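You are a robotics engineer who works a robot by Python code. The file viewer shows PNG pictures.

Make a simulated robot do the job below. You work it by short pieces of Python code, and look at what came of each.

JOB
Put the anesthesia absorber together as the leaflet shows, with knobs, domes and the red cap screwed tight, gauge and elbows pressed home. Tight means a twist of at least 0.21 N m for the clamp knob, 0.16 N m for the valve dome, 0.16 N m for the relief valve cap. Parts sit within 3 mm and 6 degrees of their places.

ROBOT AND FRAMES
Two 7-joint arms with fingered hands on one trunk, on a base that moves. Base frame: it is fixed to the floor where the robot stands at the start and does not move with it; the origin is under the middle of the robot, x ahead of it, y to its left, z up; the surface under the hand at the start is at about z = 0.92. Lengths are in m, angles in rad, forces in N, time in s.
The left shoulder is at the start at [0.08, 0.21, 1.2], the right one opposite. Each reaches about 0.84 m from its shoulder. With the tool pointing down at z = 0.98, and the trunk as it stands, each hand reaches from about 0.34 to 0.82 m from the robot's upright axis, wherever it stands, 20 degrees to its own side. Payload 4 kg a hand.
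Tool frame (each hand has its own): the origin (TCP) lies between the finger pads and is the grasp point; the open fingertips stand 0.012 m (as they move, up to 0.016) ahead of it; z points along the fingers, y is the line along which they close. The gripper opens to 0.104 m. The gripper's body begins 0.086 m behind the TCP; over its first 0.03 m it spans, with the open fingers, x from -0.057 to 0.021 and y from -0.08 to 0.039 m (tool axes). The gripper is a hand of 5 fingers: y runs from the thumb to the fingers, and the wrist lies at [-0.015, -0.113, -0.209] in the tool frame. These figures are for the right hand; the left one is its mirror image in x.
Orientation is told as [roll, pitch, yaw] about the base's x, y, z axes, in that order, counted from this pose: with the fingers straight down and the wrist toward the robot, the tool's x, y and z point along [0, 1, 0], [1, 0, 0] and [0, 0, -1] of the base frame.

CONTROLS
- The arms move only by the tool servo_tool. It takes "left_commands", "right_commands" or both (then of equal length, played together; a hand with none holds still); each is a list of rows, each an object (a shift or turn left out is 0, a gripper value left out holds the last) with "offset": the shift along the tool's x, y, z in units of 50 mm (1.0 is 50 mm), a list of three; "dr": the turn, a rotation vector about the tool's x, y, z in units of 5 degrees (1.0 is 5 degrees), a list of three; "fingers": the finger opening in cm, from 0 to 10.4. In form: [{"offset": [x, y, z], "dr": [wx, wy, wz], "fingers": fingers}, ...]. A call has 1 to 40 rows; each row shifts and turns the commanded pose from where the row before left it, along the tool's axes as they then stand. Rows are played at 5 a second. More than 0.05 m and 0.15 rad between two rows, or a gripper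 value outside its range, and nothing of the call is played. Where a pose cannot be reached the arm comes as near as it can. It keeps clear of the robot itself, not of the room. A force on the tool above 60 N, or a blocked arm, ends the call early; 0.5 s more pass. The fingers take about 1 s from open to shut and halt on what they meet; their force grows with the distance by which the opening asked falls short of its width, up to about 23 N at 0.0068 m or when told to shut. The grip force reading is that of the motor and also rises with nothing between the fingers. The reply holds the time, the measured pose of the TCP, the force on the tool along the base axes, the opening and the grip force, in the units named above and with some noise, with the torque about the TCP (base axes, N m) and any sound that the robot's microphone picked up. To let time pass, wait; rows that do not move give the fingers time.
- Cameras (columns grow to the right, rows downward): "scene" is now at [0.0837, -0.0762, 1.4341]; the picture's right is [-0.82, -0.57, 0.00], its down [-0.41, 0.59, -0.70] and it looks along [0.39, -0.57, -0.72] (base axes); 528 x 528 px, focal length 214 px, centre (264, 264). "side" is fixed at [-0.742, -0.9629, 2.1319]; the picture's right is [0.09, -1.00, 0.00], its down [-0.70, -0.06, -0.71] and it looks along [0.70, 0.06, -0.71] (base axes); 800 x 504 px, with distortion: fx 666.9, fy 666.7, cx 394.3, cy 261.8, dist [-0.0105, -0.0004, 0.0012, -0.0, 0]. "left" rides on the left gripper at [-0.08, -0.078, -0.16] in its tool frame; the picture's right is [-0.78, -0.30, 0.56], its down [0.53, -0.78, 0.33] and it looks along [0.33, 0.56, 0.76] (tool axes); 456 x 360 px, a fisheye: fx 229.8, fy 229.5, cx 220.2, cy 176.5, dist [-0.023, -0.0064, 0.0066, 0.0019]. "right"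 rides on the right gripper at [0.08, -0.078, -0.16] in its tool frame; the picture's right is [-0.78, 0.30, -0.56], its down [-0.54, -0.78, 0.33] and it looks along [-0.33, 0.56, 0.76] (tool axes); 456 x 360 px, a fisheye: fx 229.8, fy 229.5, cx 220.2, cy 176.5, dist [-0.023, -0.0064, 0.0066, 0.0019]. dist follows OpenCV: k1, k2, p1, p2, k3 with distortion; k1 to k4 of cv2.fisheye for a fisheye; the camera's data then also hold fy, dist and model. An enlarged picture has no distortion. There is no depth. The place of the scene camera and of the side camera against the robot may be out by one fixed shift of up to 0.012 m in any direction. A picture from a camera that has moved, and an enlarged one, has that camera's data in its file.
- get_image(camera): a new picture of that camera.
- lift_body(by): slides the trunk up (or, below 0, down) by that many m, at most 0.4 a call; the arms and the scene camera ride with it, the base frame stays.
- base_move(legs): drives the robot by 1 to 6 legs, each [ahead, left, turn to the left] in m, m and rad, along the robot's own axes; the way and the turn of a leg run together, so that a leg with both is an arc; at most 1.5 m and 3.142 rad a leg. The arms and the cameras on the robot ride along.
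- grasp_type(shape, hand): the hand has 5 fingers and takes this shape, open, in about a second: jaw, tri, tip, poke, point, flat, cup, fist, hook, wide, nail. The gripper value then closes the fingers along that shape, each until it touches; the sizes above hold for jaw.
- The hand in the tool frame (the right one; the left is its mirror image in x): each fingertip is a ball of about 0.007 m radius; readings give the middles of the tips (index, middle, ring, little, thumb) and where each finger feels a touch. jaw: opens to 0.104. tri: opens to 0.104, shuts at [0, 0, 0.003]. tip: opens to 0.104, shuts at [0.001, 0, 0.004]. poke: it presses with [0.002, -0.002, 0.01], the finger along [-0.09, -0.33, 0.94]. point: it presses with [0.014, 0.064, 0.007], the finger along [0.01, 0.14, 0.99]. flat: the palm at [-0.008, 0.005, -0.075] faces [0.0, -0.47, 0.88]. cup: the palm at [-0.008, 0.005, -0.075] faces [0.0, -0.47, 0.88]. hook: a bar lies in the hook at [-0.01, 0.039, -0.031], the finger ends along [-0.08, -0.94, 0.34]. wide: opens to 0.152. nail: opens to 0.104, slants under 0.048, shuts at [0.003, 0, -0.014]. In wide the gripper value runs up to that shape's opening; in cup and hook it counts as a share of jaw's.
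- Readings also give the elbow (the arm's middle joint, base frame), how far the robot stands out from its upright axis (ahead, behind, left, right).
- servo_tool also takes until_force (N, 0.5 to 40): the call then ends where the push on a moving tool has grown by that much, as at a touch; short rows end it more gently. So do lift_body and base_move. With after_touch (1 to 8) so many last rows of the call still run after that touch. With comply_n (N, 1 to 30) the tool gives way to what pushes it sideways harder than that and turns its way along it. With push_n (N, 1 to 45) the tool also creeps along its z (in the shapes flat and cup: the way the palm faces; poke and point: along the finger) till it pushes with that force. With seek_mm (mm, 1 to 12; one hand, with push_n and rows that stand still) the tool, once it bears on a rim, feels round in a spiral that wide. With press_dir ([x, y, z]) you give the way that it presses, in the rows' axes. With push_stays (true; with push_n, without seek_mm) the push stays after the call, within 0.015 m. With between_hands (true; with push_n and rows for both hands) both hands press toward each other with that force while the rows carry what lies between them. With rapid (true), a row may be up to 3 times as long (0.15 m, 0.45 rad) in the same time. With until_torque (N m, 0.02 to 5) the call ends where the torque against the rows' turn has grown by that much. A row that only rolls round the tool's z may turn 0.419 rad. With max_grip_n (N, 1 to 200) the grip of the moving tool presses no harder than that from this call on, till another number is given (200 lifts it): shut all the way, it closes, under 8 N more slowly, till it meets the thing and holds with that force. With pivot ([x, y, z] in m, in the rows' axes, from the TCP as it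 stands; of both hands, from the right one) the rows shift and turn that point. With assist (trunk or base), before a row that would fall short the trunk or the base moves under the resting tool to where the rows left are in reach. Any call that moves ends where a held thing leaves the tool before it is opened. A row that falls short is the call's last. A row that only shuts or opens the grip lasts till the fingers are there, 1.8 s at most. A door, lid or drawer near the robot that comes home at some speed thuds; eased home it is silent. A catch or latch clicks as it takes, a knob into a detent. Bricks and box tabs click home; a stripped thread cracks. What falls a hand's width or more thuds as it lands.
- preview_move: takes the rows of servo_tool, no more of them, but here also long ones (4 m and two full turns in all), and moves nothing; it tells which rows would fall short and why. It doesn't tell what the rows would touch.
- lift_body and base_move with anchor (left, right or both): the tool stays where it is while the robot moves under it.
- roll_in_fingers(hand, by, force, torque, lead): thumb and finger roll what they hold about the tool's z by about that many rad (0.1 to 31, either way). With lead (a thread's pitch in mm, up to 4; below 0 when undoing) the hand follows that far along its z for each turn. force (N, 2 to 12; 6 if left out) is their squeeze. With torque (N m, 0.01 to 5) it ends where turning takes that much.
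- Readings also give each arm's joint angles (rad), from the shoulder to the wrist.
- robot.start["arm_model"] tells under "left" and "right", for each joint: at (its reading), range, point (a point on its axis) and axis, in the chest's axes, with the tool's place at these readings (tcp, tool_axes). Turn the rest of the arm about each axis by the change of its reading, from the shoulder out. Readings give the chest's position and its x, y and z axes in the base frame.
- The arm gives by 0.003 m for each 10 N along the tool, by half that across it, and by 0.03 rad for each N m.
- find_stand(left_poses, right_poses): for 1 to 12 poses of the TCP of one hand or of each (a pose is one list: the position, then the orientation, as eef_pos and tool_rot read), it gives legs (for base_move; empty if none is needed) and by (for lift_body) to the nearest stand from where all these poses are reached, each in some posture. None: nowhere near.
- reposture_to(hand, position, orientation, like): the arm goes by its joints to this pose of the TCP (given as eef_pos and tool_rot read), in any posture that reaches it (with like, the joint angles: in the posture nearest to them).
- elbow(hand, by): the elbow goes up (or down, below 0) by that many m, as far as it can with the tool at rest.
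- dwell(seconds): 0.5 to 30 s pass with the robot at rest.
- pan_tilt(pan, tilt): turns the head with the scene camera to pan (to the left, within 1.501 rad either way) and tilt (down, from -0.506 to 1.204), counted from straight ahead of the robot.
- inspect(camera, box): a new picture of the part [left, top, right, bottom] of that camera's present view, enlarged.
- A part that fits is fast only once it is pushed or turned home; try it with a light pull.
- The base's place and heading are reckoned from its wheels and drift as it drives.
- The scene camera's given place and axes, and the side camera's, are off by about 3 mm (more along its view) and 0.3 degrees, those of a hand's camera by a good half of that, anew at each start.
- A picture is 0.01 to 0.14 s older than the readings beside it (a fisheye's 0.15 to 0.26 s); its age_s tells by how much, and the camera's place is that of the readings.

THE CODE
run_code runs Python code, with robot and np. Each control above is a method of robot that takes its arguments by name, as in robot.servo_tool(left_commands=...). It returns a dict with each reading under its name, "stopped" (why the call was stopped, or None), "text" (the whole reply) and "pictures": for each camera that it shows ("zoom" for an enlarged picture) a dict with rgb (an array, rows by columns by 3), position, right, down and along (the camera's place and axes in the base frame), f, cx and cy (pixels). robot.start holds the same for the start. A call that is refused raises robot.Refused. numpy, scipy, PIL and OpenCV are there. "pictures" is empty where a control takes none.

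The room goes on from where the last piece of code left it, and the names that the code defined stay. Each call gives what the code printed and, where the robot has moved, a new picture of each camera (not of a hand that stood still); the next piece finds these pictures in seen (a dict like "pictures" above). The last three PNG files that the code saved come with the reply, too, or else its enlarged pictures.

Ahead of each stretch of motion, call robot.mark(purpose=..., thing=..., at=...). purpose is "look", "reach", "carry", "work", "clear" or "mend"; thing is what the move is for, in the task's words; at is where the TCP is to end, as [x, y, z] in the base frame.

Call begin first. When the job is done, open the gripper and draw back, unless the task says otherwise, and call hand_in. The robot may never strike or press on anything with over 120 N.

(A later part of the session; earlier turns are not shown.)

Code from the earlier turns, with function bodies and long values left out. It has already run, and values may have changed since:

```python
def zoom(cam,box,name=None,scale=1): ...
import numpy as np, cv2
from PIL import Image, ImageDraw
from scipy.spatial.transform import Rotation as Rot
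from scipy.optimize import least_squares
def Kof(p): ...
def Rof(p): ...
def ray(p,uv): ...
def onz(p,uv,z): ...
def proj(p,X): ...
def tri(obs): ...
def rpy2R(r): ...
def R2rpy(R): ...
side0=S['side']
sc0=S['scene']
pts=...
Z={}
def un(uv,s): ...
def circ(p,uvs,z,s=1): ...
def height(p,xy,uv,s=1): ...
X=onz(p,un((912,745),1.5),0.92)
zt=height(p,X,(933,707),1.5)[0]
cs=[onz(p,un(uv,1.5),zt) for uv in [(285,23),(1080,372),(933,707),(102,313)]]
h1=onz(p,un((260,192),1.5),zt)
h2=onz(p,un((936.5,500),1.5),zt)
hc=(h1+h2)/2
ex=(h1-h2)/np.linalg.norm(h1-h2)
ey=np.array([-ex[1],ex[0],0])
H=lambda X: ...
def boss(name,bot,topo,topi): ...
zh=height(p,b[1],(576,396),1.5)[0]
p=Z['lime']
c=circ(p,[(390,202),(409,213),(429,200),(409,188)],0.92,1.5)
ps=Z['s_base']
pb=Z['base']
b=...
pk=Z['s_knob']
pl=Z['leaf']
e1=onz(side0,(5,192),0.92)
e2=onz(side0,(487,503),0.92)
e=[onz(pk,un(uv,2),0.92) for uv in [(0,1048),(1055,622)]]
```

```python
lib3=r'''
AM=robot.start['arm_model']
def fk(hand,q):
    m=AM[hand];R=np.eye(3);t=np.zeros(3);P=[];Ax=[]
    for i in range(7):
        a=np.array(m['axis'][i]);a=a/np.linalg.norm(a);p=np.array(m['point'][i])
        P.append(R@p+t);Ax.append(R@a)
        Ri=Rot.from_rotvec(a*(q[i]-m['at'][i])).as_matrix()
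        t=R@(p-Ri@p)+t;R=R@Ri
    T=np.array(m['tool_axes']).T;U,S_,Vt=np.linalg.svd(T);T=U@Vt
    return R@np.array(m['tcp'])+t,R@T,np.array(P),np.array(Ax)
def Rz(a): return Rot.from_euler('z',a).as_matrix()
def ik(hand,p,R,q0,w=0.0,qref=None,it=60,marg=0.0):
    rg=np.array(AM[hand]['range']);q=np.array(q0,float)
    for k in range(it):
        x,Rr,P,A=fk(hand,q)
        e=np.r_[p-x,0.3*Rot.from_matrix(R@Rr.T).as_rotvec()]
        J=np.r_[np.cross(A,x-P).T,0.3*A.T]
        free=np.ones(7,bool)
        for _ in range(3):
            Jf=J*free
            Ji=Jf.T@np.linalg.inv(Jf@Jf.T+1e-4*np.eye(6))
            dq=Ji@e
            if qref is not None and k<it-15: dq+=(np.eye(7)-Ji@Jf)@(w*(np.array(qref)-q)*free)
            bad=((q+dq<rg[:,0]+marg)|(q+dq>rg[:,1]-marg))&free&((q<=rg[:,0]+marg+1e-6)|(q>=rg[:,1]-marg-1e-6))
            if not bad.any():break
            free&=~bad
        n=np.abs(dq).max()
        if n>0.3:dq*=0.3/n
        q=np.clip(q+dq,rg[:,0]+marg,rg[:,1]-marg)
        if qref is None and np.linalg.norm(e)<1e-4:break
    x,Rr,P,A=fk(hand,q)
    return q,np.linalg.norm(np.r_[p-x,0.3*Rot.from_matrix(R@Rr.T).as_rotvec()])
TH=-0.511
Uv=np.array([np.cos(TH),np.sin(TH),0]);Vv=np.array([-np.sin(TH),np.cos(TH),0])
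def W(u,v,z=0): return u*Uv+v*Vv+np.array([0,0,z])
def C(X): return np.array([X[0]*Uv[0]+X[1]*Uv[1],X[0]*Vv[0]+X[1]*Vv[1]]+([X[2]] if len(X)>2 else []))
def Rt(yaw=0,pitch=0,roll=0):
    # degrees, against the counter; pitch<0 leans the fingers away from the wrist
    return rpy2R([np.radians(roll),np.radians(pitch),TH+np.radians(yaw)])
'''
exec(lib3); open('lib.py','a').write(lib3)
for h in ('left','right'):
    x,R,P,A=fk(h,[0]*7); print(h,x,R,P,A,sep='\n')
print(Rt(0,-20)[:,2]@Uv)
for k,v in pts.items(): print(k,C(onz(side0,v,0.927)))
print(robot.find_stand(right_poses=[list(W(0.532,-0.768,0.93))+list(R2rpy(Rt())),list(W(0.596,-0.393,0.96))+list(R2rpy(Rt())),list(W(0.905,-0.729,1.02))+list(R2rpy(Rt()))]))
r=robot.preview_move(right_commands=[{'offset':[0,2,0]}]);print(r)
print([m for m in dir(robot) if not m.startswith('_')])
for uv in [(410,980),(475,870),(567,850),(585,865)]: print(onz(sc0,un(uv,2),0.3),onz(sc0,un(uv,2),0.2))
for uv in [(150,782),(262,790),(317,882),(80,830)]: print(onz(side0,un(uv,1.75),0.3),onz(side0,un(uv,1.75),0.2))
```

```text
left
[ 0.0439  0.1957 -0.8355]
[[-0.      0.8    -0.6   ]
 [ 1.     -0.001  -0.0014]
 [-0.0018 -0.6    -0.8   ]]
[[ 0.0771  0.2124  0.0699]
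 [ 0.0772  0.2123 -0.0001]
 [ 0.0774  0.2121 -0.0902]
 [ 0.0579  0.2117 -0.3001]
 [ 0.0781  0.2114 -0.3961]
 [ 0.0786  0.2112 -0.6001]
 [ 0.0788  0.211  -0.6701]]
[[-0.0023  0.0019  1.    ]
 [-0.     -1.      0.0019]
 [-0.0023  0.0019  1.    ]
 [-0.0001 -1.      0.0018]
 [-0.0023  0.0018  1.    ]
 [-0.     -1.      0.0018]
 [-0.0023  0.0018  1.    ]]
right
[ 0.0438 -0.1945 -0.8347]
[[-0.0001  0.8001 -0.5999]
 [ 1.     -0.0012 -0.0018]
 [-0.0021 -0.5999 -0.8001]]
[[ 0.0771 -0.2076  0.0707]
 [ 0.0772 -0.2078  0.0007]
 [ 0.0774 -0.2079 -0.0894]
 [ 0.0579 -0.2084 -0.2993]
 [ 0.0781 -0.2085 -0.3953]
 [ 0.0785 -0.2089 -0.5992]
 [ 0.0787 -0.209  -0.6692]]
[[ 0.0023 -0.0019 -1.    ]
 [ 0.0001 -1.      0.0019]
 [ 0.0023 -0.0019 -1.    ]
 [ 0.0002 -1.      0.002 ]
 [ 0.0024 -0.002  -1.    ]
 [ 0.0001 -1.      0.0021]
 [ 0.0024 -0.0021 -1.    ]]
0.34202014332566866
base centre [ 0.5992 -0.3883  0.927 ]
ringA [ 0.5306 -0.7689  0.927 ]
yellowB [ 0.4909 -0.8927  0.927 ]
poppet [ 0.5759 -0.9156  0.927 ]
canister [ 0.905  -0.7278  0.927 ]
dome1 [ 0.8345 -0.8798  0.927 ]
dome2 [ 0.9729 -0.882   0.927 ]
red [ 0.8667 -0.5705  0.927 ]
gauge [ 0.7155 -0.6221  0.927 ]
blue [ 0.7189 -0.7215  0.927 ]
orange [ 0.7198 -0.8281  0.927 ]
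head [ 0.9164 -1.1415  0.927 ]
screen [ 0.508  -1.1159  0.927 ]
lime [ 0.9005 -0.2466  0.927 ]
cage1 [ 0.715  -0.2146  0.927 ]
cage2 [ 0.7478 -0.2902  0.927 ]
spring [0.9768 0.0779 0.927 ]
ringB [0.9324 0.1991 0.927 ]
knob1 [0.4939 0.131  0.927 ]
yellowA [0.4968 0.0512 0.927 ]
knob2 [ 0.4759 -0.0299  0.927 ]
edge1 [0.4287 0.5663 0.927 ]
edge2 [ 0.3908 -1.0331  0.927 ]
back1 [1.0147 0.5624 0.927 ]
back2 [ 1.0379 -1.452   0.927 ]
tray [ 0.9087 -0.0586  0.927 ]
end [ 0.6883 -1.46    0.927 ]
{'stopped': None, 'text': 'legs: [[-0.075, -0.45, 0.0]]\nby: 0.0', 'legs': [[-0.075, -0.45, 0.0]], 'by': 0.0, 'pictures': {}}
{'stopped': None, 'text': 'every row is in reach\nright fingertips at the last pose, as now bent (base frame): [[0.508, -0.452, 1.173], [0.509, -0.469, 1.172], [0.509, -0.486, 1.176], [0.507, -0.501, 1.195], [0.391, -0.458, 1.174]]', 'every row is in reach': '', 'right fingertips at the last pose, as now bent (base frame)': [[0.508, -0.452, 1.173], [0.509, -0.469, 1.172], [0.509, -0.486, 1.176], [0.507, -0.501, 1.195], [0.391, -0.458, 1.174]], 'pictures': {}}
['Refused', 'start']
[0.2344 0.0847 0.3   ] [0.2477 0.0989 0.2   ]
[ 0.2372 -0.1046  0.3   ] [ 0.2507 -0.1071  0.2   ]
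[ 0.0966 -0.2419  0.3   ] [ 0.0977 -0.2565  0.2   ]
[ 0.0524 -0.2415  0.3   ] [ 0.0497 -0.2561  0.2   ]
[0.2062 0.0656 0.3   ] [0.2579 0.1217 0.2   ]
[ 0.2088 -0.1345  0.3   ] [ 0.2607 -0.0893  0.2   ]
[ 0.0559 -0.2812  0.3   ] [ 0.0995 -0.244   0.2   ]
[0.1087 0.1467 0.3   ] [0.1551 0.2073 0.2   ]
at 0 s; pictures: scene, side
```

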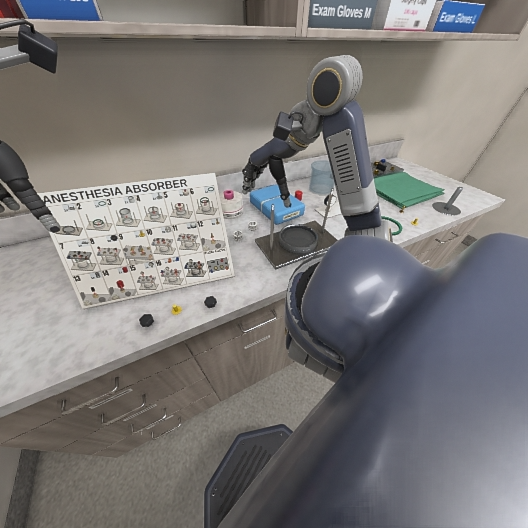

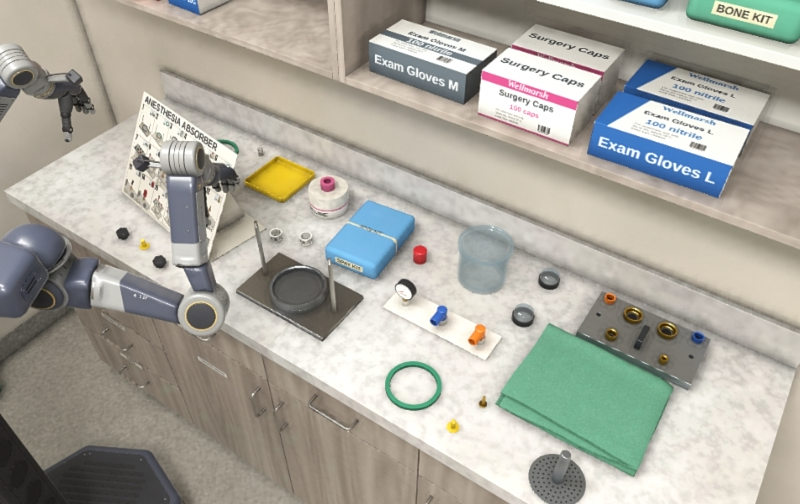

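```python
a=zoom('scene',[100,290,300,460],'a.png',2)
b=zoom('side',[40,270,400,500],'b.png',1.5)
Z['h1']=a;Z['h2']=b
def chest_of(u,v,hd,z): return W(u,v,z),Rz(TH+np.radians(hd))
def solve_all(hand,stand,X,R,n=14,seed=0):
    c,Rc=chest_of(*stand); p=Rc.T@(X-c);Rl=Rc.T@R
    rg=np.array(AM[hand]['range']);rs=np.random.RandomState(seed);out=[]
    for i in range(n):
        q0=np.array([rs.uniform(-1,1),rs.uniform(0,1.5),rs.uniform(-1,1),1.2,rs.uniform(-1,1),-1.0,rs.uniform(-1,1)])
        q,e=ik(hand,p,Rl,q0,marg=0.03)
        if e<1e-3:
            P=fk(hand,q)[2]; out.append((q,C(Rc@P[3]+c)))
    return out
st=(0.135,-0.45,0,1.32)
for n,h,X,R in [('ringA','right',W(0.475,-0.769,0.93),Rt(0)),('ringA-30','right',W(0.482,-0.741,0.93),Rt(-30)),('cup','right',W(0.54,-0.393,0.96),Rt(0)),('cup25','right',W(0.545,-0.417,0.96),Rt(25)),('can','right',W(0.905,-0.728,1.02),Rt(0)),('canput','right',W(0.596,-0.393,1.06),Rt(20)),('lime','left',W(0.9,-0.247,1.0),Rt(0))]:
    o=solve_all(h,st,X,R); o.sort(key=lambda a:a[1][2])
    print(n,len(o)); 
    for q,e in o[:1]+o[-1:]: print('   ',q.round(2),e.round(3))
```

```text
ringA 14
    [ 0.65 -0.23  0.05  2.09  0.41 -1.36 -0.67] [ 0.144 -0.605  1.032]
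    [-0.76 -0.63  1.    2.09  0.57 -1.05 -0.08] [ 0.066 -0.774  1.085]
ringA-30 14
    [ 0.32 -0.33 -0.07  2.16 -0.19 -1.2   0.27] [ 0.101 -0.622  1.043]
    [-0.85 -0.53  0.75  2.16 -0.09 -1.27  0.79] [ 0.094 -0.772  1.069]
cup 14
    [-0.81  0.28 -0.06  1.72 -0.46 -1.55  0.78] [ 0.258 -0.612  1.027]
    [-0.15  0.4  -0.9   1.72 -0.24 -1.64  1.01] [ 0.32  -0.658  1.04 ]
cup25 14
    [-0.66  0.18  0.01  1.83 -0.13 -1.38  0.2 ] [ 0.24  -0.637  1.022]
    [ 0.17  0.28 -0.96  1.83 -0.01 -1.4   0.41] [ 0.282 -0.686  1.03 ]
can 14
    [ 0.15  1.31 -0.07  0.21  0.18 -0.88 -0.18] [ 0.494 -0.703  1.225]
    [ 0.07  1.34  0.83  0.21 -0.63 -0.86 -0.29] [ 0.502 -0.663  1.24 ]
canput 14
    [-0.63  0.56 -0.01  1.74 -0.17 -1.67  0.23] [ 0.327 -0.575  1.055]
    [-1.17  0.67  0.7   1.74 -0.46 -1.57 -0.08] [ 0.269 -0.493  1.076]
lime 14
    [-0.    1.21  0.07  0.34 -0.05 -0.9  -0.03] [ 0.486 -0.239  1.196]
    [-0.11  1.26  0.81  0.34 -0.66 -0.86 -0.17] [ 0.49  -0.284  1.216]
at 0 s; pictures: a.png, b.png
```

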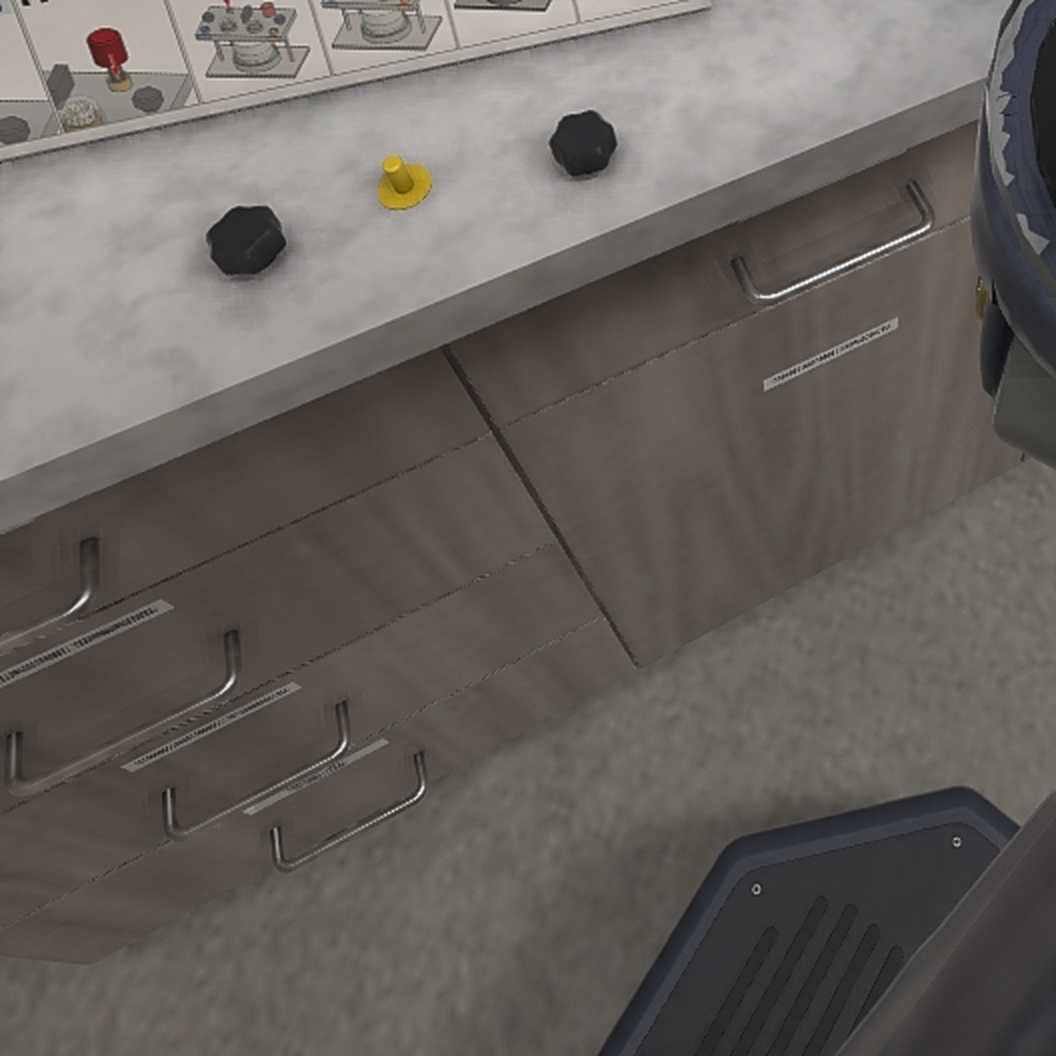

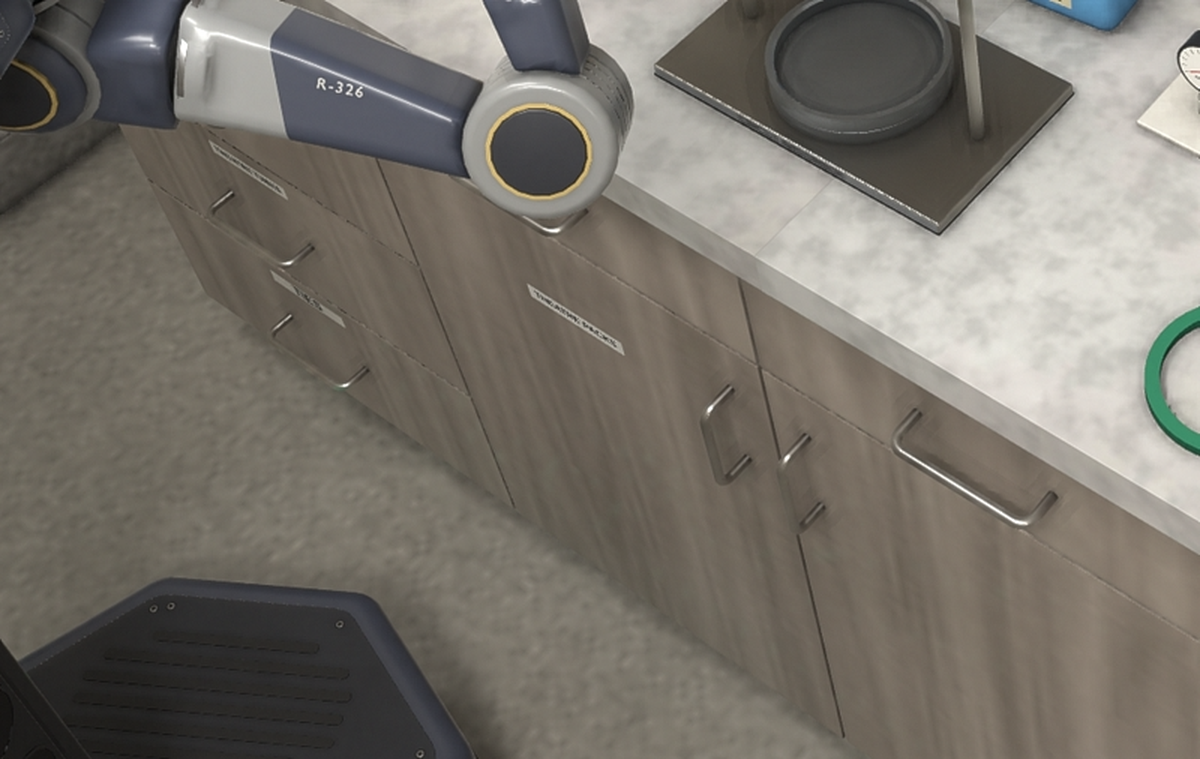

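```python
for n,x,y in [('door bottom',(640,667),(514,507)),('low handle R',(420,795),(343,386)),('low handle L',(281,865),(275,334)),('base c1',(722,845),(165,580)),('base c2',(962,790),(368,597))]:
    X,e=tri([(Z['h1'],un(x,2)),(Z['h2'],un(y,1.5))]);print(n,X,C(X),e)
```

```text
door bottom [ 0.4194 -0.1678  0.1175] [0.4479 0.0588 0.1175] [0.002, 0.002]
low handle R [0.4903 0.018  0.2087] [0.4188 0.2554 0.2087] [0.0005, 0.0005]
low handle L [0.5515 0.1168 0.2031] [0.4239 0.3716 0.2031] [0.0002, 0.0002]
base c1 [ 0.1664 -0.0675  0.4799] [0.1781 0.0225 0.4799] [0.0567, 0.0567]
base c2 [ 0.1033 -0.2166  0.4924] [ 0.196  -0.1383  0.4924] [0.0067, 0.0067]
at 0 s; pictures: none, as the robot has not moved
```

```python
lib4=r'''
ST=dict(robot.start)
def upd(r,show=True,hands=None):
    for k,v in r.items():
        if k not in('pictures','text'): ST[k]=v
    if show:
        s='t=%s stopped=%s'%(r.get('clock'),r.get('stopped'))
        for h in (hands or ('left','right')):
            if h+'_eef_pos' in r:
                rp=np.degrees(np.array(r[h+'_tool_rot'])-[0,0,TH])
                s+='\n %s uvz=%s rpy=%s w=%s gf=%s F=%s T=%s q=%s el=%s'%(h,C(r[h+'_eef_pos']),rp.round(1),r[h+'_gripper_width'],r[h+'_gripper_force'],r[h+'_wrist_force'],r[h+'_wrist_torque'],np.round(r[h+'_joint angles'],2),C(r[h+'_elbow']).round(3))
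        known=('clock','left_','right_','trunk travel','robot x','stands out','chest ','head pan','pictures','stopped','text')
        for l in r['text'].split('\n'):
            if not l.startswith(known) or 'touch' in l or 'mean' in l: s+='\n | '+l
        print(s)
    return r
def pose(h): return np.array(ST[h+'_eef_pos'],float),rpy2R(ST[h+'_tool_rot'])
def basepose():
    x,y,a=ST['robot x, y, heading']; return C([x,y]),np.degrees(a-TH),ST['chest position'][2]
def leg_to(u,v,hd):
    x,y,a=ST['robot x, y, heading']
    d=(Rz(a).T@(W(u,v)-np.array([x,y,0])))[:2]; t=TH+np.radians(hd)-a
    if abs(t)>1e-4: d=(Rz(-t/2)[:2,:2]@d)*(t/2)/np.sin(t/2)
    return [float(d[0]),float(d[1]),float(t)]
def mark(purpose,thing,at): robot.mark(purpose=purpose,thing=thing,at=[round(float(a),4) for a in at])
'''
exec(lib4); open('lib.py','a').write(lib4)
mark('reach','lower gasket ring',W(0.475,-0.769,0.93))
r=upd(robot.base_move(legs=[[0,-0.30,-0.509]])); print(basepose()); print(r['text'])
```

```text
t=2.7 stopped=None
 left uvz=[ 0.5999 -0.3926  1.2545] rpy=[0.2 0.1 0.3] w=0.1036 gf=0.1 F=[0.0, 0.1, -0.2] T=[0.04, -0.02, 0.03] q=[-0.36  1.78 -0.76  0.96  0.54 -2.02  0.85] el=[ 0.436 -0.17   1.247]
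 right uvz=[ 0.4292 -0.7496  1.1747] rpy=[0.2 0.1 0.2] w=0.1036 gf=0.1 F=[1.0, -0.7, -0.3] T=[0.02, -0.01, 0.0] q=[ 1.47  1.36 -0.49  1.74  1.4  -2.01  0.03] el=[ 0.178 -0.789  1.118]
(array([ 0.0716, -0.2937]), np.float64(0.40107045659157664), 1.2006)
clock: 2.7
left_eef_pos: [0.3313, -0.6358, 1.2545]
left_tool_rot: [0.003, 0.002, -0.506]
left_wrist_force: [0.0, 0.1, -0.2]
left_wrist_torque: [0.04, -0.02, 0.03]
left_gripper_width: 0.1036
left_gripper_force: 0.1
left_shape: jaw
left_fingertips: [[-0.0061, 0.0574, 0.0031], [0.0109, 0.0586, 0.0031], [0.0283, 0.0601, 0.0003], [0.0425, 0.0565, -0.0193], [-0.0015, -0.0592, 0.0015]]
left_joint angles: [-0.356, 1.782, -0.756, 0.956, 0.539, -2.016, 0.85]
left_elbow: [0.2972, -0.3616, 1.2474]
right_eef_pos: [0.0078, -0.8637, 1.1747]
right_tool_rot: [0.004, 0.002, -0.507]
right_wrist_force: [1.0, -0.7, -0.3]
right_wrist_torque: [0.02, -0.01, 0.0]
right_gripper_width: 0.1036
right_gripper_force: 0.1
right_shape: jaw
right_fingertips: [[0.0056, 0.0585, 0.0031], [-0.0111, 0.0591, 0.0039], [-0.029, 0.0591, 0.0002], [-0.0428, 0.0572, -0.019], [-0.0007, -0.0589, 0.0015]]
right_joint angles: [1.471, 1.356, -0.489, 1.738, 1.395, -2.014, 0.028]
right_elbow: [-0.2306, -0.7756, 1.1185]
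trunk travel left (down, up): [-0.575, 0.265]
robot x, y, heading: [-0.0812, -0.2912, -0.504]
stands out: [0.6, 0.27, 0.289, 0.561]
chest position: [-0.0771, -0.2962, 1.2006]
chest axes: [[0.8751, -0.4839, -0.0022], [0.484, 0.8751, 0.0029], [0.0005, -0.0036, 1.0]]
head pan, tilt: [-0.969, 0.798]
at 3 s; pictures: scene, right, left, side
```

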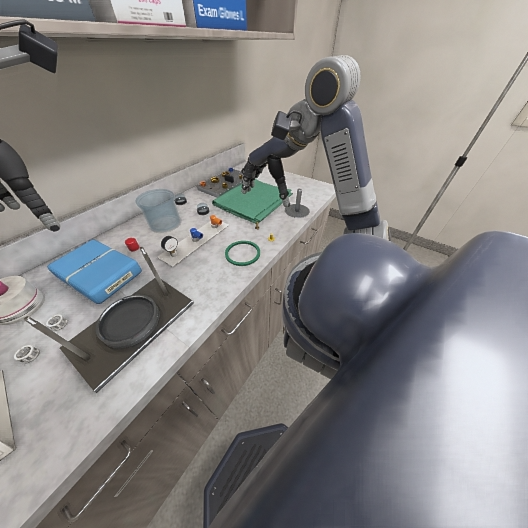

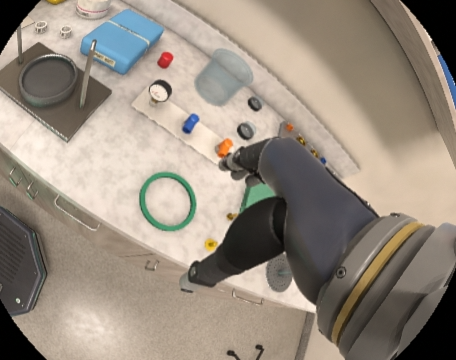

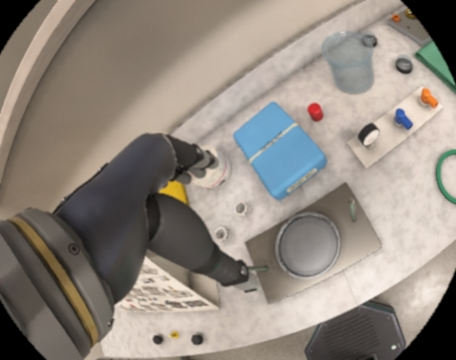

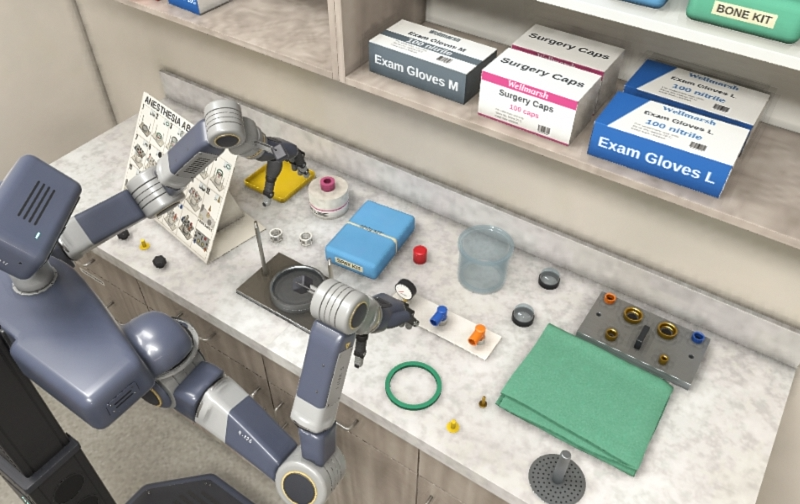

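```python
lib5=r'''
import copy
CAM={}
def camnow(c):
    p=robot.get_image(camera=c)['pictures'][c]; CAM[c]=p; return p
def zoomat(c,X,mag=6,fresh=False):
    p=CAM[c]; uv=proj(p,X); h,w=p['rgb'].shape[:2]
    bw=w/mag; bh=h/mag
    if c in('left','right'): bw=bh=min(w,h)/mag if False else 456/mag
    x0=np.clip(uv[0]-bw/2,0,w-bw-1); y0=np.clip(uv[1]-bh/2,0,h-bh-1)
    z=robot.inspect(camera=c,box=[int(x0),int(y0),int(x0+bw),int(y0+bh)])['pictures']['zoom']
    z=dict(z); z['cam']=c; z['stand']=STAND
    if c in('left','right'): z['tool']=pose(c)
    z['base']=list(ST['robot x, y, heading']); z['cam0']=(np.array(p['position']),Rof(p))
    return z
def crop(z,uv,n,s):
    # sub-picture n px wide around uv, enlarged s times, as a camera of its own
    x0=int(round(uv[0]-n/2));y0=int(round(uv[1]-n/2))
    im=Image.fromarray(z['rgb']).crop((x0,y0,x0+n,y0+n)).resize((int(n*s),int(n*s)),Image.BICUBIC)
    o=dict(z);o['rgb']=np.array(im);o['f']=z['f']*s;o['cx']=(z['cx']-x0+0.5)*s-0.5;o['cy']=(z['cy']-y0+0.5)*s-0.5
    if 'fy' in z:o['fy']=z['fy']*s
    return o
def mosaic(ps,name,cols=4,labels=None,cross=True,draw=None):
    n=ps[0]['rgb'].shape[0];rows=(len(ps)+cols-1)//cols
    M=Image.new('RGB',(cols*n,rows*n));d=ImageDraw.Draw(M)
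    for i,p in enumerate(ps):
        ox,oy=(i%cols)*n,(i//cols)*n
        M.paste(Image.fromarray(p['rgb']),(ox,oy))
        d.rectangle([ox,oy,ox+n,oy+n],outline=(255,255,255))
        d.text((ox+3,oy+3),(labels[i] if labels else str(i)),fill=(255,0,0))
    M.save(name); return (ps,cols,n)
def pick(mo,x,y):
    ps,cols,n=mo; i=int(y//n)*cols+int(x//n); return ps[i],(x%n,y%n)
'''
exec(lib5); open('lib.py','a').write(lib5)
STAND=1
for c in ('scene','left','right','side'): camnow(c)
LM={'rodL':np.array([0.3739,-0.5439,1.1138]),'rodR':np.array([0.2685,-0.733,1.1138]),'FL':np.array([0.3174,-0.4834,0.9379]),'BR':np.array([0.3255,-0.7935,0.9376]),'yB':np.array([-0.010,-1.0195,0.950]),'red':np.array([0.4715,-0.922,0.9628])}
ps=[];lb=[]
for c in ('scene','left','right','side'):
    for k,X in LM.items():
        uv=proj(CAM[c],X);h,w=CAM[c]['rgb'].shape[:2]
        if not(0<uv[0]<w and 0<uv[1]<h): ps.append({'rgb':np.zeros((200,200,3),np.uint8)});lb.append('-');continue
        z=zoomat(c,X); ps.append(crop(z,proj(z,X),100,2));lb.append(c+' '+k)
    print({k:v for k,v in z.items() if k!='rgb'},z['rgb'].shape)
mo1=mosaic(ps,'a.png',6,lb)
```

```text
{'position': array([-0.0413, -0.3999,  1.434 ]), 'right': array([-0.9953, -0.0964,  0.0001]), 'down': array([-0.0693,  0.7145, -0.6962]), 'along': array([ 0.067 , -0.693 , -0.7179]), 'f': 1283.1, 'cx': 1068.0, 'cy': 408.0, 'age_s': 0.046, 'cam': 'scene', 'stand': 1, 'base': [-0.0812, -0.2912, -0.504], 'cam0': (array([-0.0413, -0.3999,  1.434 ]), array([[-0.9953, -0.0693,  0.067 ],
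       [-0.0964,  0.7145, -0.693 ],
       [ 0.0001, -0.6962, -0.7179]]))} (528, 528, 3)
{'position': array([ 0.2246, -0.6689,  1.4146]), 'right': array([-0.6346, -0.5342, -0.5585]), 'down': array([-0.4209,  0.8449, -0.3299]), 'along': array([ 0.6482,  0.0257, -0.7611]), 'f': 950.7, 'cx': -246.8, 'cy': 582.4, 'age_s': 0.209, 'cam': 'left', 'stand': 1, 'tool': (array([ 0.3313, -0.6358,  1.2545]), array([[ 0.4847,  0.8747, -0.0003],
       [ 0.8747, -0.4847,  0.0036],
       [ 0.003 , -0.002 , -1.    ]])), 'base': [-0.0812, -0.2912, -0.504], 'cam0': (array([ 0.2246, -0.6689,  1.4146]), array([[-0.6346, -0.4209,  0.6482],
       [-0.5342,  0.845 ,  0.0257],
       [-0.5585, -0.3299, -0.7611]]))} (456, 456, 3)
{'position': array([-0.0218, -0.7576,  1.3365]), 'right': array([-0.1172, -0.8249,  0.553 ]), 'down': array([-0.9388, -0.0896, -0.3327]), 'along': array([ 0.324 , -0.5582, -0.7639]), 'f': 856.0, 'cx': 463.5, 'cy': 787.4, 'age_s': 0.157, 'cam': 'right', 'stand': 1, 'tool': (array([ 0.0078, -0.8637,  1.1747]), array([[ 0.4856,  0.8742,  0.0002],
       [ 0.8742, -0.4856,  0.0045],
       [ 0.004 , -0.002 , -1.    ]])), 'base': [-0.0812, -0.2912, -0.504], 'cam0': (array([-0.0218, -0.7576,  1.3365]), array([[-0.1172, -0.9388,  0.324 ],
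       [-0.8249, -0.0896, -0.5582],
       [ 0.553 , -0.3327, -0.7639]]))} (456, 456, 3)
{'position': array([-0.7419, -0.9629,  2.1319]), 'right': array([ 0.088 , -0.9961,  0.    ]), 'down': array([-0.7046, -0.0623, -0.7069]), 'along': array([ 0.7041,  0.0622, -0.7074]), 'f': 3979.3, 'cx': 246.6, 'cy': 329.1, 'age_s': 0.098, 'cam': 'side', 'stand': 1, 'base': [-0.0812, -0.2912, -0.504], 'cam0': (array([-0.7419, -0.9629,  2.1319]), array([[ 0.088 , -0.7046,  0.7041],
       [-0.9961, -0.0623,  0.0622],
       [ 0.    , -0.7069, -0.7074]]))} (506, 800, 3)
at 3 s; pictures: a.png
```

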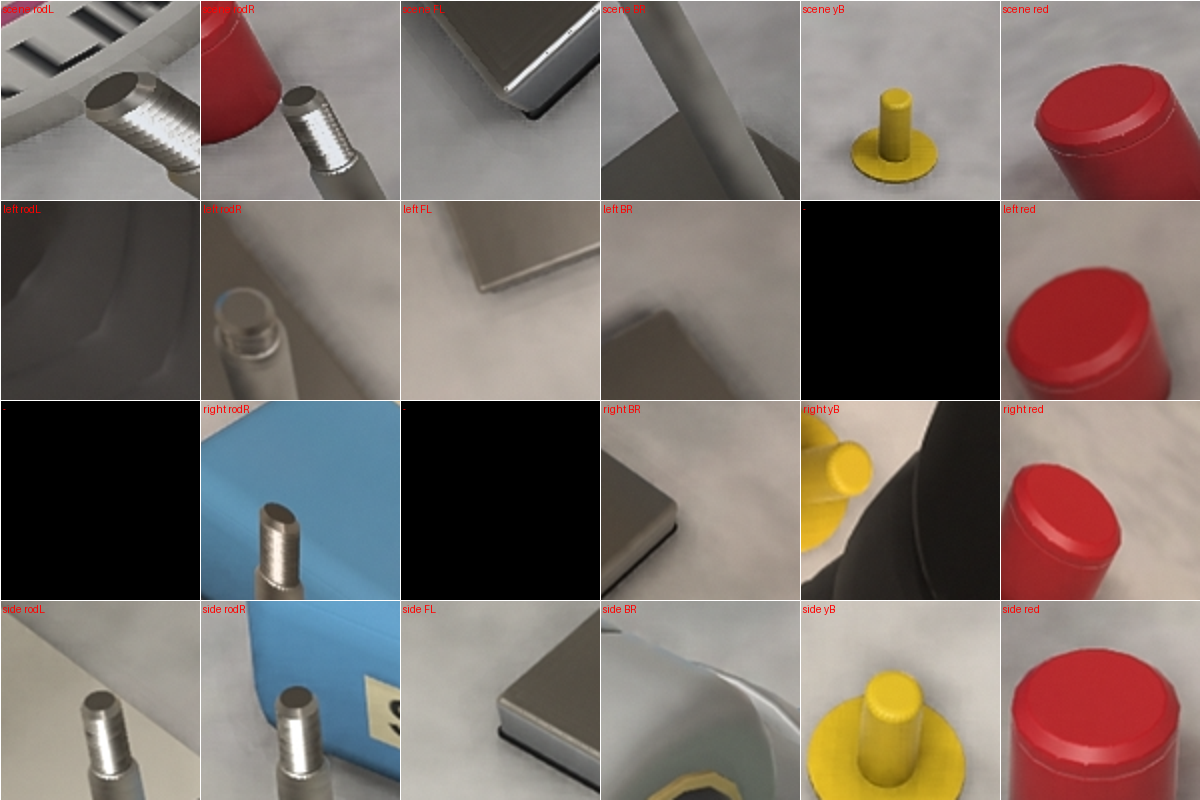

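```python
lib6=r'''
OBS=[]   # (picture, uv, landmark, weight)
CAL={'shift':np.zeros(3),'scene':np.zeros(6),'side':np.zeros(6),'left':np.zeros(6),'right':np.zeros(6)}
DR={0:np.zeros(3)}   # per stand: believed frame -> world
SIDE0=np.array(robot.start['pictures']['side']['position'])
def light(p): return {k:v for k,v in p.items() if k!='rgb'}
def addobs(p,uv,name,w=1.0):
    q=light(p); q['R']=Rof(p); d=q['R'].T@ray(p,uv); OBS.append((q,d,name,w))
def b2w(X,s,DRl=None):
    d=(DRl or DR).get(s,np.zeros(3)); c=np.array([0.33,-0.63,0])
    return (np.asarray(X)-c)@Rz(d[2]).T+c+np.array([d[0],d[1],0])
def w2b(X,s=None):
    s=STAND if s is None else s
    d=DR.get(s,np.zeros(3)); c=np.array([0.33,-0.63,0])
    return (np.asarray(X)-c-np.array([d[0],d[1],0]))@Rz(d[2])+c
def campose(p,cal=None,DRl=None,world=True):
    cal=cal or CAL; c=p['cam']; R=p['R'] if 'R' in p else Rof(p); o=np.array(p['position'],float)
    if c=='side': o=SIDE0; R=RSIDE0
    e=cal[c]; o=o+R@e[:3]+(cal['shift'] if c in('scene','side') else 0); R=R@Rot.from_rotvec(e[3:]).as_matrix()
    if c!='side' and world:
        o=b2w(o,p['stand'],DRl); R=Rz((DRl or DR).get(p['stand'],np.zeros(3))[2])@R
    if c=='side' and not world:
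        o=w2b(o); R=Rz(-DR.get(STAND,np.zeros(3))[2])@R
    return o,R
RSIDE0=Rof(robot.start['pictures']['side'])
def fix(p):
    # the picture with its camera corrected, in the robot's present frame
    q=dict(p); q.pop('R',None)
    if q.get('fixed'): return q
    o,R=campose(q,world=True); o=w2b(o); R=Rz(-DR.get(STAND,np.zeros(3))[2])@R
    q['raw']=light(p); q['position']=o; q['right'],q['down'],q['along']=R.T; q['fixed']=True
    return q
PRI=[]  # extra constraints: functions (L,DRl)->residuals
def adjust(verbose=True):
    names=sorted({o[2] for o in OBS}); stands=sorted({o[0]['stand'] for o in OBS if o[0]['cam']!='side'}-{0})
    cams=['scene','side','left','right']
    def unpack(x):
        cal={'shift':x[:3]}
        for i,c in enumerate(cams): cal[c]=x[3+6*i:9+6*i]
        k=27; D={0:np.zeros(3)}
        for s in stands: D[s]=x[k:k+3];k+=3
        L={n:x[k+3*i:k+3*i+3] for i,n in enumerate(names)}
        return cal,D,L
    def res(x,parts=False):
        cal,D,L=unpack(x); r=[];mm=[];cache={}
        for p,d,n,w in OBS:
            key=(p['cam'],p['stand'],tuple(p['position']),tuple(p['along']))
            if key not in cache: cache[key]=campose(p,cal,D)
            o,R=cache[key]; v=R.T@(L[n]-o); dist=np.linalg.norm(v)
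            e=np.cross(d,v); sig=np.hypot(0.0003,dist*(0.00012 if p['cam']=='side' else 0.001))/w
            r.append(e/sig); mm.append(np.linalg.norm(e)*1000)
        if parts: return mm
        r.append(cal['shift']/0.006)
        for c in cams:
            k=1 if c in('scene','side') else 0.55
            r.append(cal[c]/(k*np.array([0.002,0.002,0.004,0.0035,0.0035,0.0035])))
        prev=np.zeros(3)
        for s in stands: r.append((D[s]-prev)/np.array([0.006,0.006,0.008])); prev=D[s]
        for n in names: r.append((L[n]-LM[n])/0.2)
        for f in PRI: r.append(np.atleast_1d(f(L,D)))
        return np.concatenate(r)
    x0=np.concatenate([CAL['shift']]+[CAL[c] for c in cams]+[DR.get(s,np.zeros(3)) for s in stands]+[LM[n] for n in names])
    s=least_squares(res,x0,loss='soft_l1',f_scale=2.0,x_scale=0.001,max_nfev=25)
    cal,D,L=unpack(s.x); CAL.update(cal); DR.update(D); LM.update(L)
    if verbose:
        print('cost',s.cost,'n',len(OBS))
        for k,v in CAL.items(): print(k,(v*1000).round(1))
        print({k:(v*1000).round(1).tolist() for k,v in DR.items()})
        mm=res(s.x,True)
        print([(o[0]['cam'],o[0]['stand'],o[2],round(m,1)) for o,m in zip(OBS,mm) if m>0.9])
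'''
exec(lib6); open('lib.py','a').write(lib6)
def tag(p,c,s): q=dict(p);q['cam']=c;q['stand']=s;return q
OBS.clear()
for (x,y),n in [((113,92),'rodL'),((300,97),'rodR'),((506,91),'FL'),((896,95),'yB'),((1100,97),'red'),
   ((244,311),'rodR'),((483,288),'FL'),((667,311),'BR'),((1078,320),'red'),
   ((279,514),'rodR'),((675,506),'BR'),((851,467),'yB'),((1067,505),'red'),
   ((98,700),'rodL'),((296,696),'rodR'),((499,702),'FL'),((895,692),'yB'),((1096,695),'red')]:
    p,uv=pick(mo1,x,y); addobs(p,uv,n)
ps=tag(Z['s_base'],'scene',0);pb=tag(Z['base'],'side',0)
for n,a,b in [('FL',(286,857),None),('BL',(57,544),(473,227)),('BR',(724,338),(984,489)),('rodL',(254,159),None),('red',(541,26),None)]:
    addobs(ps,un(a,2),n)
    if b: addobs(pb,un(b,1.5),n)
LM['BL']=np.array([0.4547,-0.56,0.9383]);LM['yA']=np.array([0.4571,-0.2014,0.9494])
addobs(tag(Z['s_knob'],'scene',0),un((461,516),2),'yA');addobs(tag(Z['leaf'],'side',0),un((479,609),1.5),'yA')
PRI.clear()
PRI.append(lambda L,D:[(L['FL'][2]-L['BL'][2])/2e-4,(L['FL'][2]-L['BR'][2])/2e-4,(L['rodL'][2]-L['rodR'][2])/2e-4,(L['yA'][2]-L['yB'][2])/2e-4])
adjust()
for k,v in LM.items(): print(k,v,C(v))
```

```text
cost 9.613935326066535 n 27
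shift [ 4.8  3.5 -7.7]
scene [-1.   0.6 -1.6 -1.2  0.3 -0.9]
side [ 0.6  0.7  0.8 -0.  -1.4  3. ]
left [ 0.5  0.5  1.  -2.3  0.4 -1.1]
right [ 0.7 -0.4 -1.7  0.5  1.7  2.5]
{0: [0.0, 0.0, 0.0], 1: [-0.7, 1.5, -3.2]}
[('scene', 0, 'red', np.float64(1.5))]
rodL [ 0.379  -0.5386  1.106 ] [ 0.594  -0.2844  1.106 ]
rodR [ 0.2739 -0.7271  1.106 ] [ 0.5945 -0.5003  1.106 ]
FL [ 0.3224 -0.4776  0.93  ] [ 0.5148 -0.2589  0.93  ]
BR [ 0.3298 -0.7881  0.9299] [ 0.673  -0.5261  0.9299]
yB [-0.005  -1.0128  0.9425] [ 0.491  -0.8859  0.9425]
red [ 0.476 -0.916  0.955] [ 0.8632 -0.5662  0.955 ]
BL [ 0.4597 -0.5547  0.93  ] [ 0.6723 -0.259   0.93  ]
yA [ 0.4616 -0.1961  0.9424] [0.4986 0.0547 0.9424]
at 3 s; pictures: none, as the robot has not moved
```

```python
lib7=r'''
from scipy.spatial.transform import Slerp
def dense(p0,R0_,wps,rad=0.05):
    P=[np.array(p0,float)]+[np.array(w[0],float) for w in wps]
    Rs=[R0_]
    for w in wps: Rs.append(w[1] if len(w)>1 and w[1] is not None else Rs[-1])
    sl=Slerp(range(len(P)),Rot.from_matrix(Rs)); n=len(P)-1
    L=[max(np.linalg.norm(P[i+1]-P[i]),0.33*Rot.from_matrix(Rs[i].T@Rs[i+1]).magnitude(),1e-6) for i in range(n)]
    cs=np.r_[0,np.cumsum(L)]
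    V=np.c_[np.array(P),np.arange(n+1)]
    lin=lambda s:np.array([np.interp(s,cs,V[:,k]) for k in range(4)]).T
    ss=np.linspace(0,cs[-1],600); Q=lin(ss)
    for i in range(1,n):
        r=min(rad,0.5*L[i-1],0.5*L[i]); m=np.abs(ss-cs[i])<r
        t=((ss[m]-cs[i]+r)/(2*r))[:,None]
        Q[m]=(1-t)**2*lin(cs[i]-r)+2*t*(1-t)*V[i]+t**2*lin(cs[i]+r)
    return Q[:,:3],sl(np.clip(Q[:,3],0,n))
def prof(n):
    k=np.arange(n)+0.5; ramp=min(2.5,n/2)
    v=np.minimum(1,np.minimum(k,n-k)/ramp+0.08); return np.r_[0,np.cumsum(v)]/v.sum(),v.max()/v.sum()
def plan(h,wps,v=0.04,w=0.12,rad=0.05,n=None,start=None):
    p0,R0_=start or pose(h); P,R=dense(p0,R0_,wps,rad)
    c=np.r_[0,np.cumsum(np.maximum(np.linalg.norm(np.diff(P,axis=0),axis=1)/v,(R[:-1].inv()*R[1:]).magnitude()/w)+1e-9)]
    m=1
    while prof(m)[1]*c[-1]>1: m+=1
    m=max(m,n or 0); s=prof(m)[0]*c[-1]
    PP=np.array([np.interp(s,c,P[:,k]) for k in range(3)]).T
    RR=Slerp(c,R)(np.clip(s,0,c[-1])).as_matrix()
    return PP,RR
def torows(PP,RR,fingers=None,f0=None):
    rows=[]
    for i in range(1,len(PP)):
        rows.append({'offset':[float(a) for a in RR[i-1].T@(PP[i]-PP[i-1])/0.05],'dr':[float(a) for a in Rot.from_matrix(RR[i-1].T@RR[i]).as_rotvec()/np.radians(5)]})
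    if fingers is not None: rows[0]['fingers']=float(fingers)
    return rows
def mk(v=0.04,w=0.12,rad=0.05,fingers=None,hold=0,**hw):
    pl={h:plan(h,x,v,w,rad) for h,x in hw.items()}
    n=max(len(p[0])-1 for p in pl.values())
    pl={h:plan(h,x,v,w,rad,n) for h,x in hw.items()}
    out={}
    for h,(PP,RR) in pl.items():
        f=fingers.get(h) if isinstance(fingers,dict) else fingers
        out[h+'_commands']=torows(PP,RR,f)+[{'offset':[0,0,0]} for _ in range(hold)]
    return out,pl
def pv(**kw):
    cmd,pl=mk(**kw); r=robot.preview_move(**cmd); print(len(list(cmd.values())[0]),'rows:',r['text']); return pl
def go(opts=None,**kw):
    cmd,pl=mk(**kw)
    r=robot.servo_tool(**cmd,**(opts or {}))
    upd(r,hands=list(pl))
    for h,(PP,RR) in pl.items():
        p,R=pose(h); print('  ',h,'err uvz mm',(C(p-PP[-1])*1000).round(1),'deg',np.degrees(Rot.from_matrix(R@RR[-1].T).as_rotvec()@np.array([Uv,Vv,[0,0,1]]).T).round(2))
    return r
def cams(*cs):
    for c in cs or ('scene','left','right','side'): camnow(c)
def view(c,X,mag=6,n=None,s=1):
    # corrected, enlarged picture around point X (present frame)
    p=dict(CAM[c]);p['cam']=c;p['stand']=STAND; pf=fix(p)
    uv=proj(pf,X); d=ray(p,uv); Xr=np.array(p['position'])+d*0.5
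    z=fix(zoomat(c,Xr,mag))
    if n: 
        z=crop(z,proj(z,X),n,s)
    elif s!=1:
        z=crop(z,np.array(z['rgb'].shape[1::-1])/2,min(z['rgb'].shape[:2]),s)
    return z
def unfix(z):
    q=dict(z)
    if q.get('fixed'):
        for k in('position','right','down','along'): q[k]=q['raw'][k]
        q.pop('fixed');q.pop('raw')
    return q
def ring3(c,r,R=None,n=90):
    t=np.linspace(0,2*np.pi,n); P=np.c_[r*np.cos(t),r*np.sin(t),0*t]
    return np.array(c)+(P if R is None else P@R.T)
def over(z,curves=(),points=(),col=(255,0,255)):
    im=np.ascontiguousarray(z['rgb']).copy()
    for c in curves:
        for u in proj(z,c): 
            if np.all(np.abs(u)<5000): cv2.circle(im,(int(u[0]*16),int(u[1]*16)),14,col,-1,cv2.LINE_AA,4)
    for X in points:
        u=proj(z,X); cv2.drawMarker(im,(int(round(u[0])),int(round(u[1]))),(255,255,0),cv2.MARKER_CROSS,11,1)
    o=dict(z);o['rgb']=im;return o
def save(z,name): Image.fromarray(z['rgb']).save(name)
'''
exec(lib7); open('lib.py','a').write(lib7)
mark('reach','lower gasket ring',W(0.475,-0.764,0.93))
upd(robot.base_move(legs=[leg_to(0.145,-0.465,0)]),False)
upd(robot.lift_body(by=0.12),False)
upd(robot.pan_tilt(pan=-0.2,tilt=0.85),False)
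r=upd(robot.grasp_type(shape='nail',hand='right')); print(basepose(),r['right_fingertips'])
STAND=2; DR[2]=DR[1].copy()
```

```text
t=9.3 stopped=None
 left uvz=[ 0.6744 -0.5668  1.3745] rpy=[ 0.1  0.1 -0.2] w=0.1036 gf=0.0 F=[0.5, -0.4, -0.1] T=[0.03, 0.01, -0.02] q=[-0.36  1.79 -0.76  0.95  0.55 -2.02  0.85] el=[ 0.513 -0.346  1.37 ]
 right uvz=[ 0.4997 -0.9225  1.2949] rpy=[ 0.2  0.1 -0.3] w=0.1031 gf=0.0 F=[-0.5, -0.3, -0.8] T=[0.03, -0.03, 0.0] q=[ 1.47  1.36 -0.49  1.74  1.4  -2.01  0.03] el=[ 0.246 -0.964  1.24 ]
(array([ 0.1475, -0.4631]), np.float64(-0.2291831180523295), 1.3194) [[0.0008, 0.0578, 0.0027], [-0.0084, -0.0037, -0.0465], [-0.0255, -0.0073, -0.0529], [-0.0365, -0.0085, -0.0572], [-0.0007, -0.0589, 0.0015]]
at 9 s; pictures: scene, right, left, side
```

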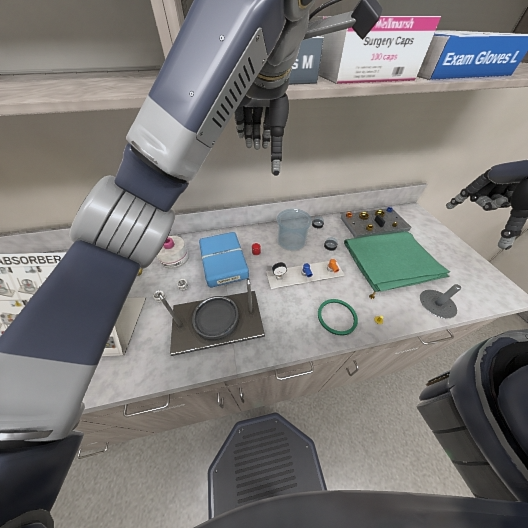

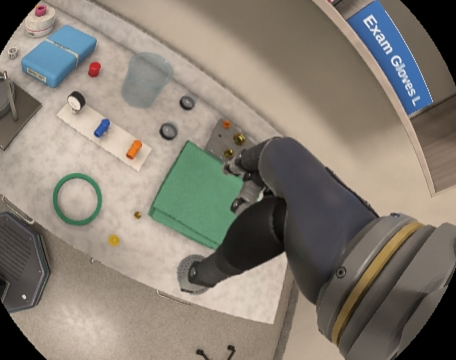

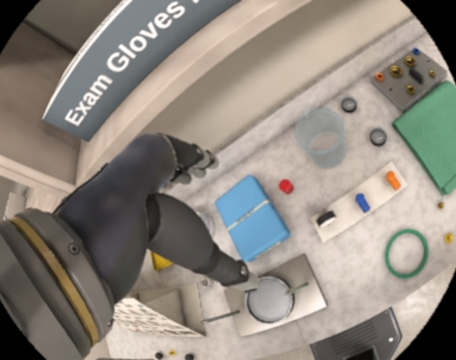

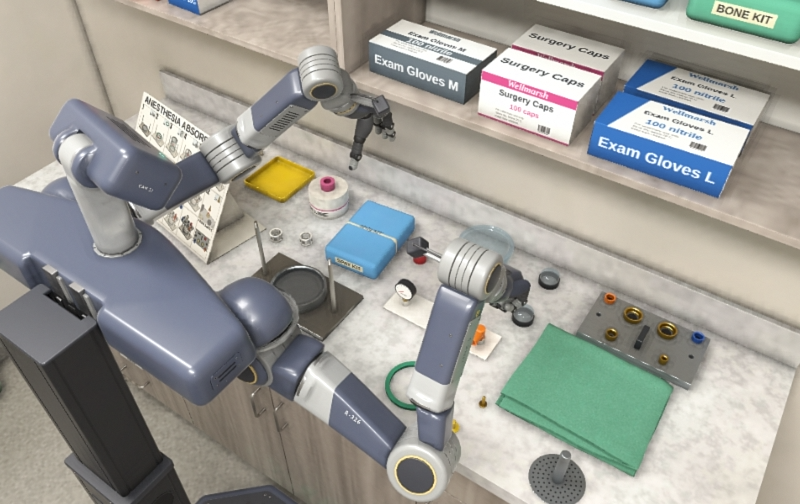

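```python
def lmpatches(pairs,name='a.png',cols=6,n=100,s=2):
    ps=[];lb=[]
    for c,k in pairs:
        X=w2b(LM[k]); ps.append(view(c,X,6,n,s)); lb.append(c+' '+k)
    mo=mosaic(ps,name,cols,lb); return mo,[k for c,k in pairs]
def addpicks(ml,xy,w=1.0):
    mo,names=ml
    for x,y in xy:
        i=int(y//mo[2])*mo[1]+int(x//mo[2]); p,uv=pick(mo,x,y); addobs(unfix(p),uv,names[i],w)
cams()
ml=lmpatches([('scene',k) for k in ('rodL','rodR','FL','BR','yB','red')]+[('left',k) for k in ('rodL','rodR','FL','BR','yB','red')]+[('right',k) for k in ('rodR','BR','yB','red')])
```

```text
at 9 s; pictures: a.png
```

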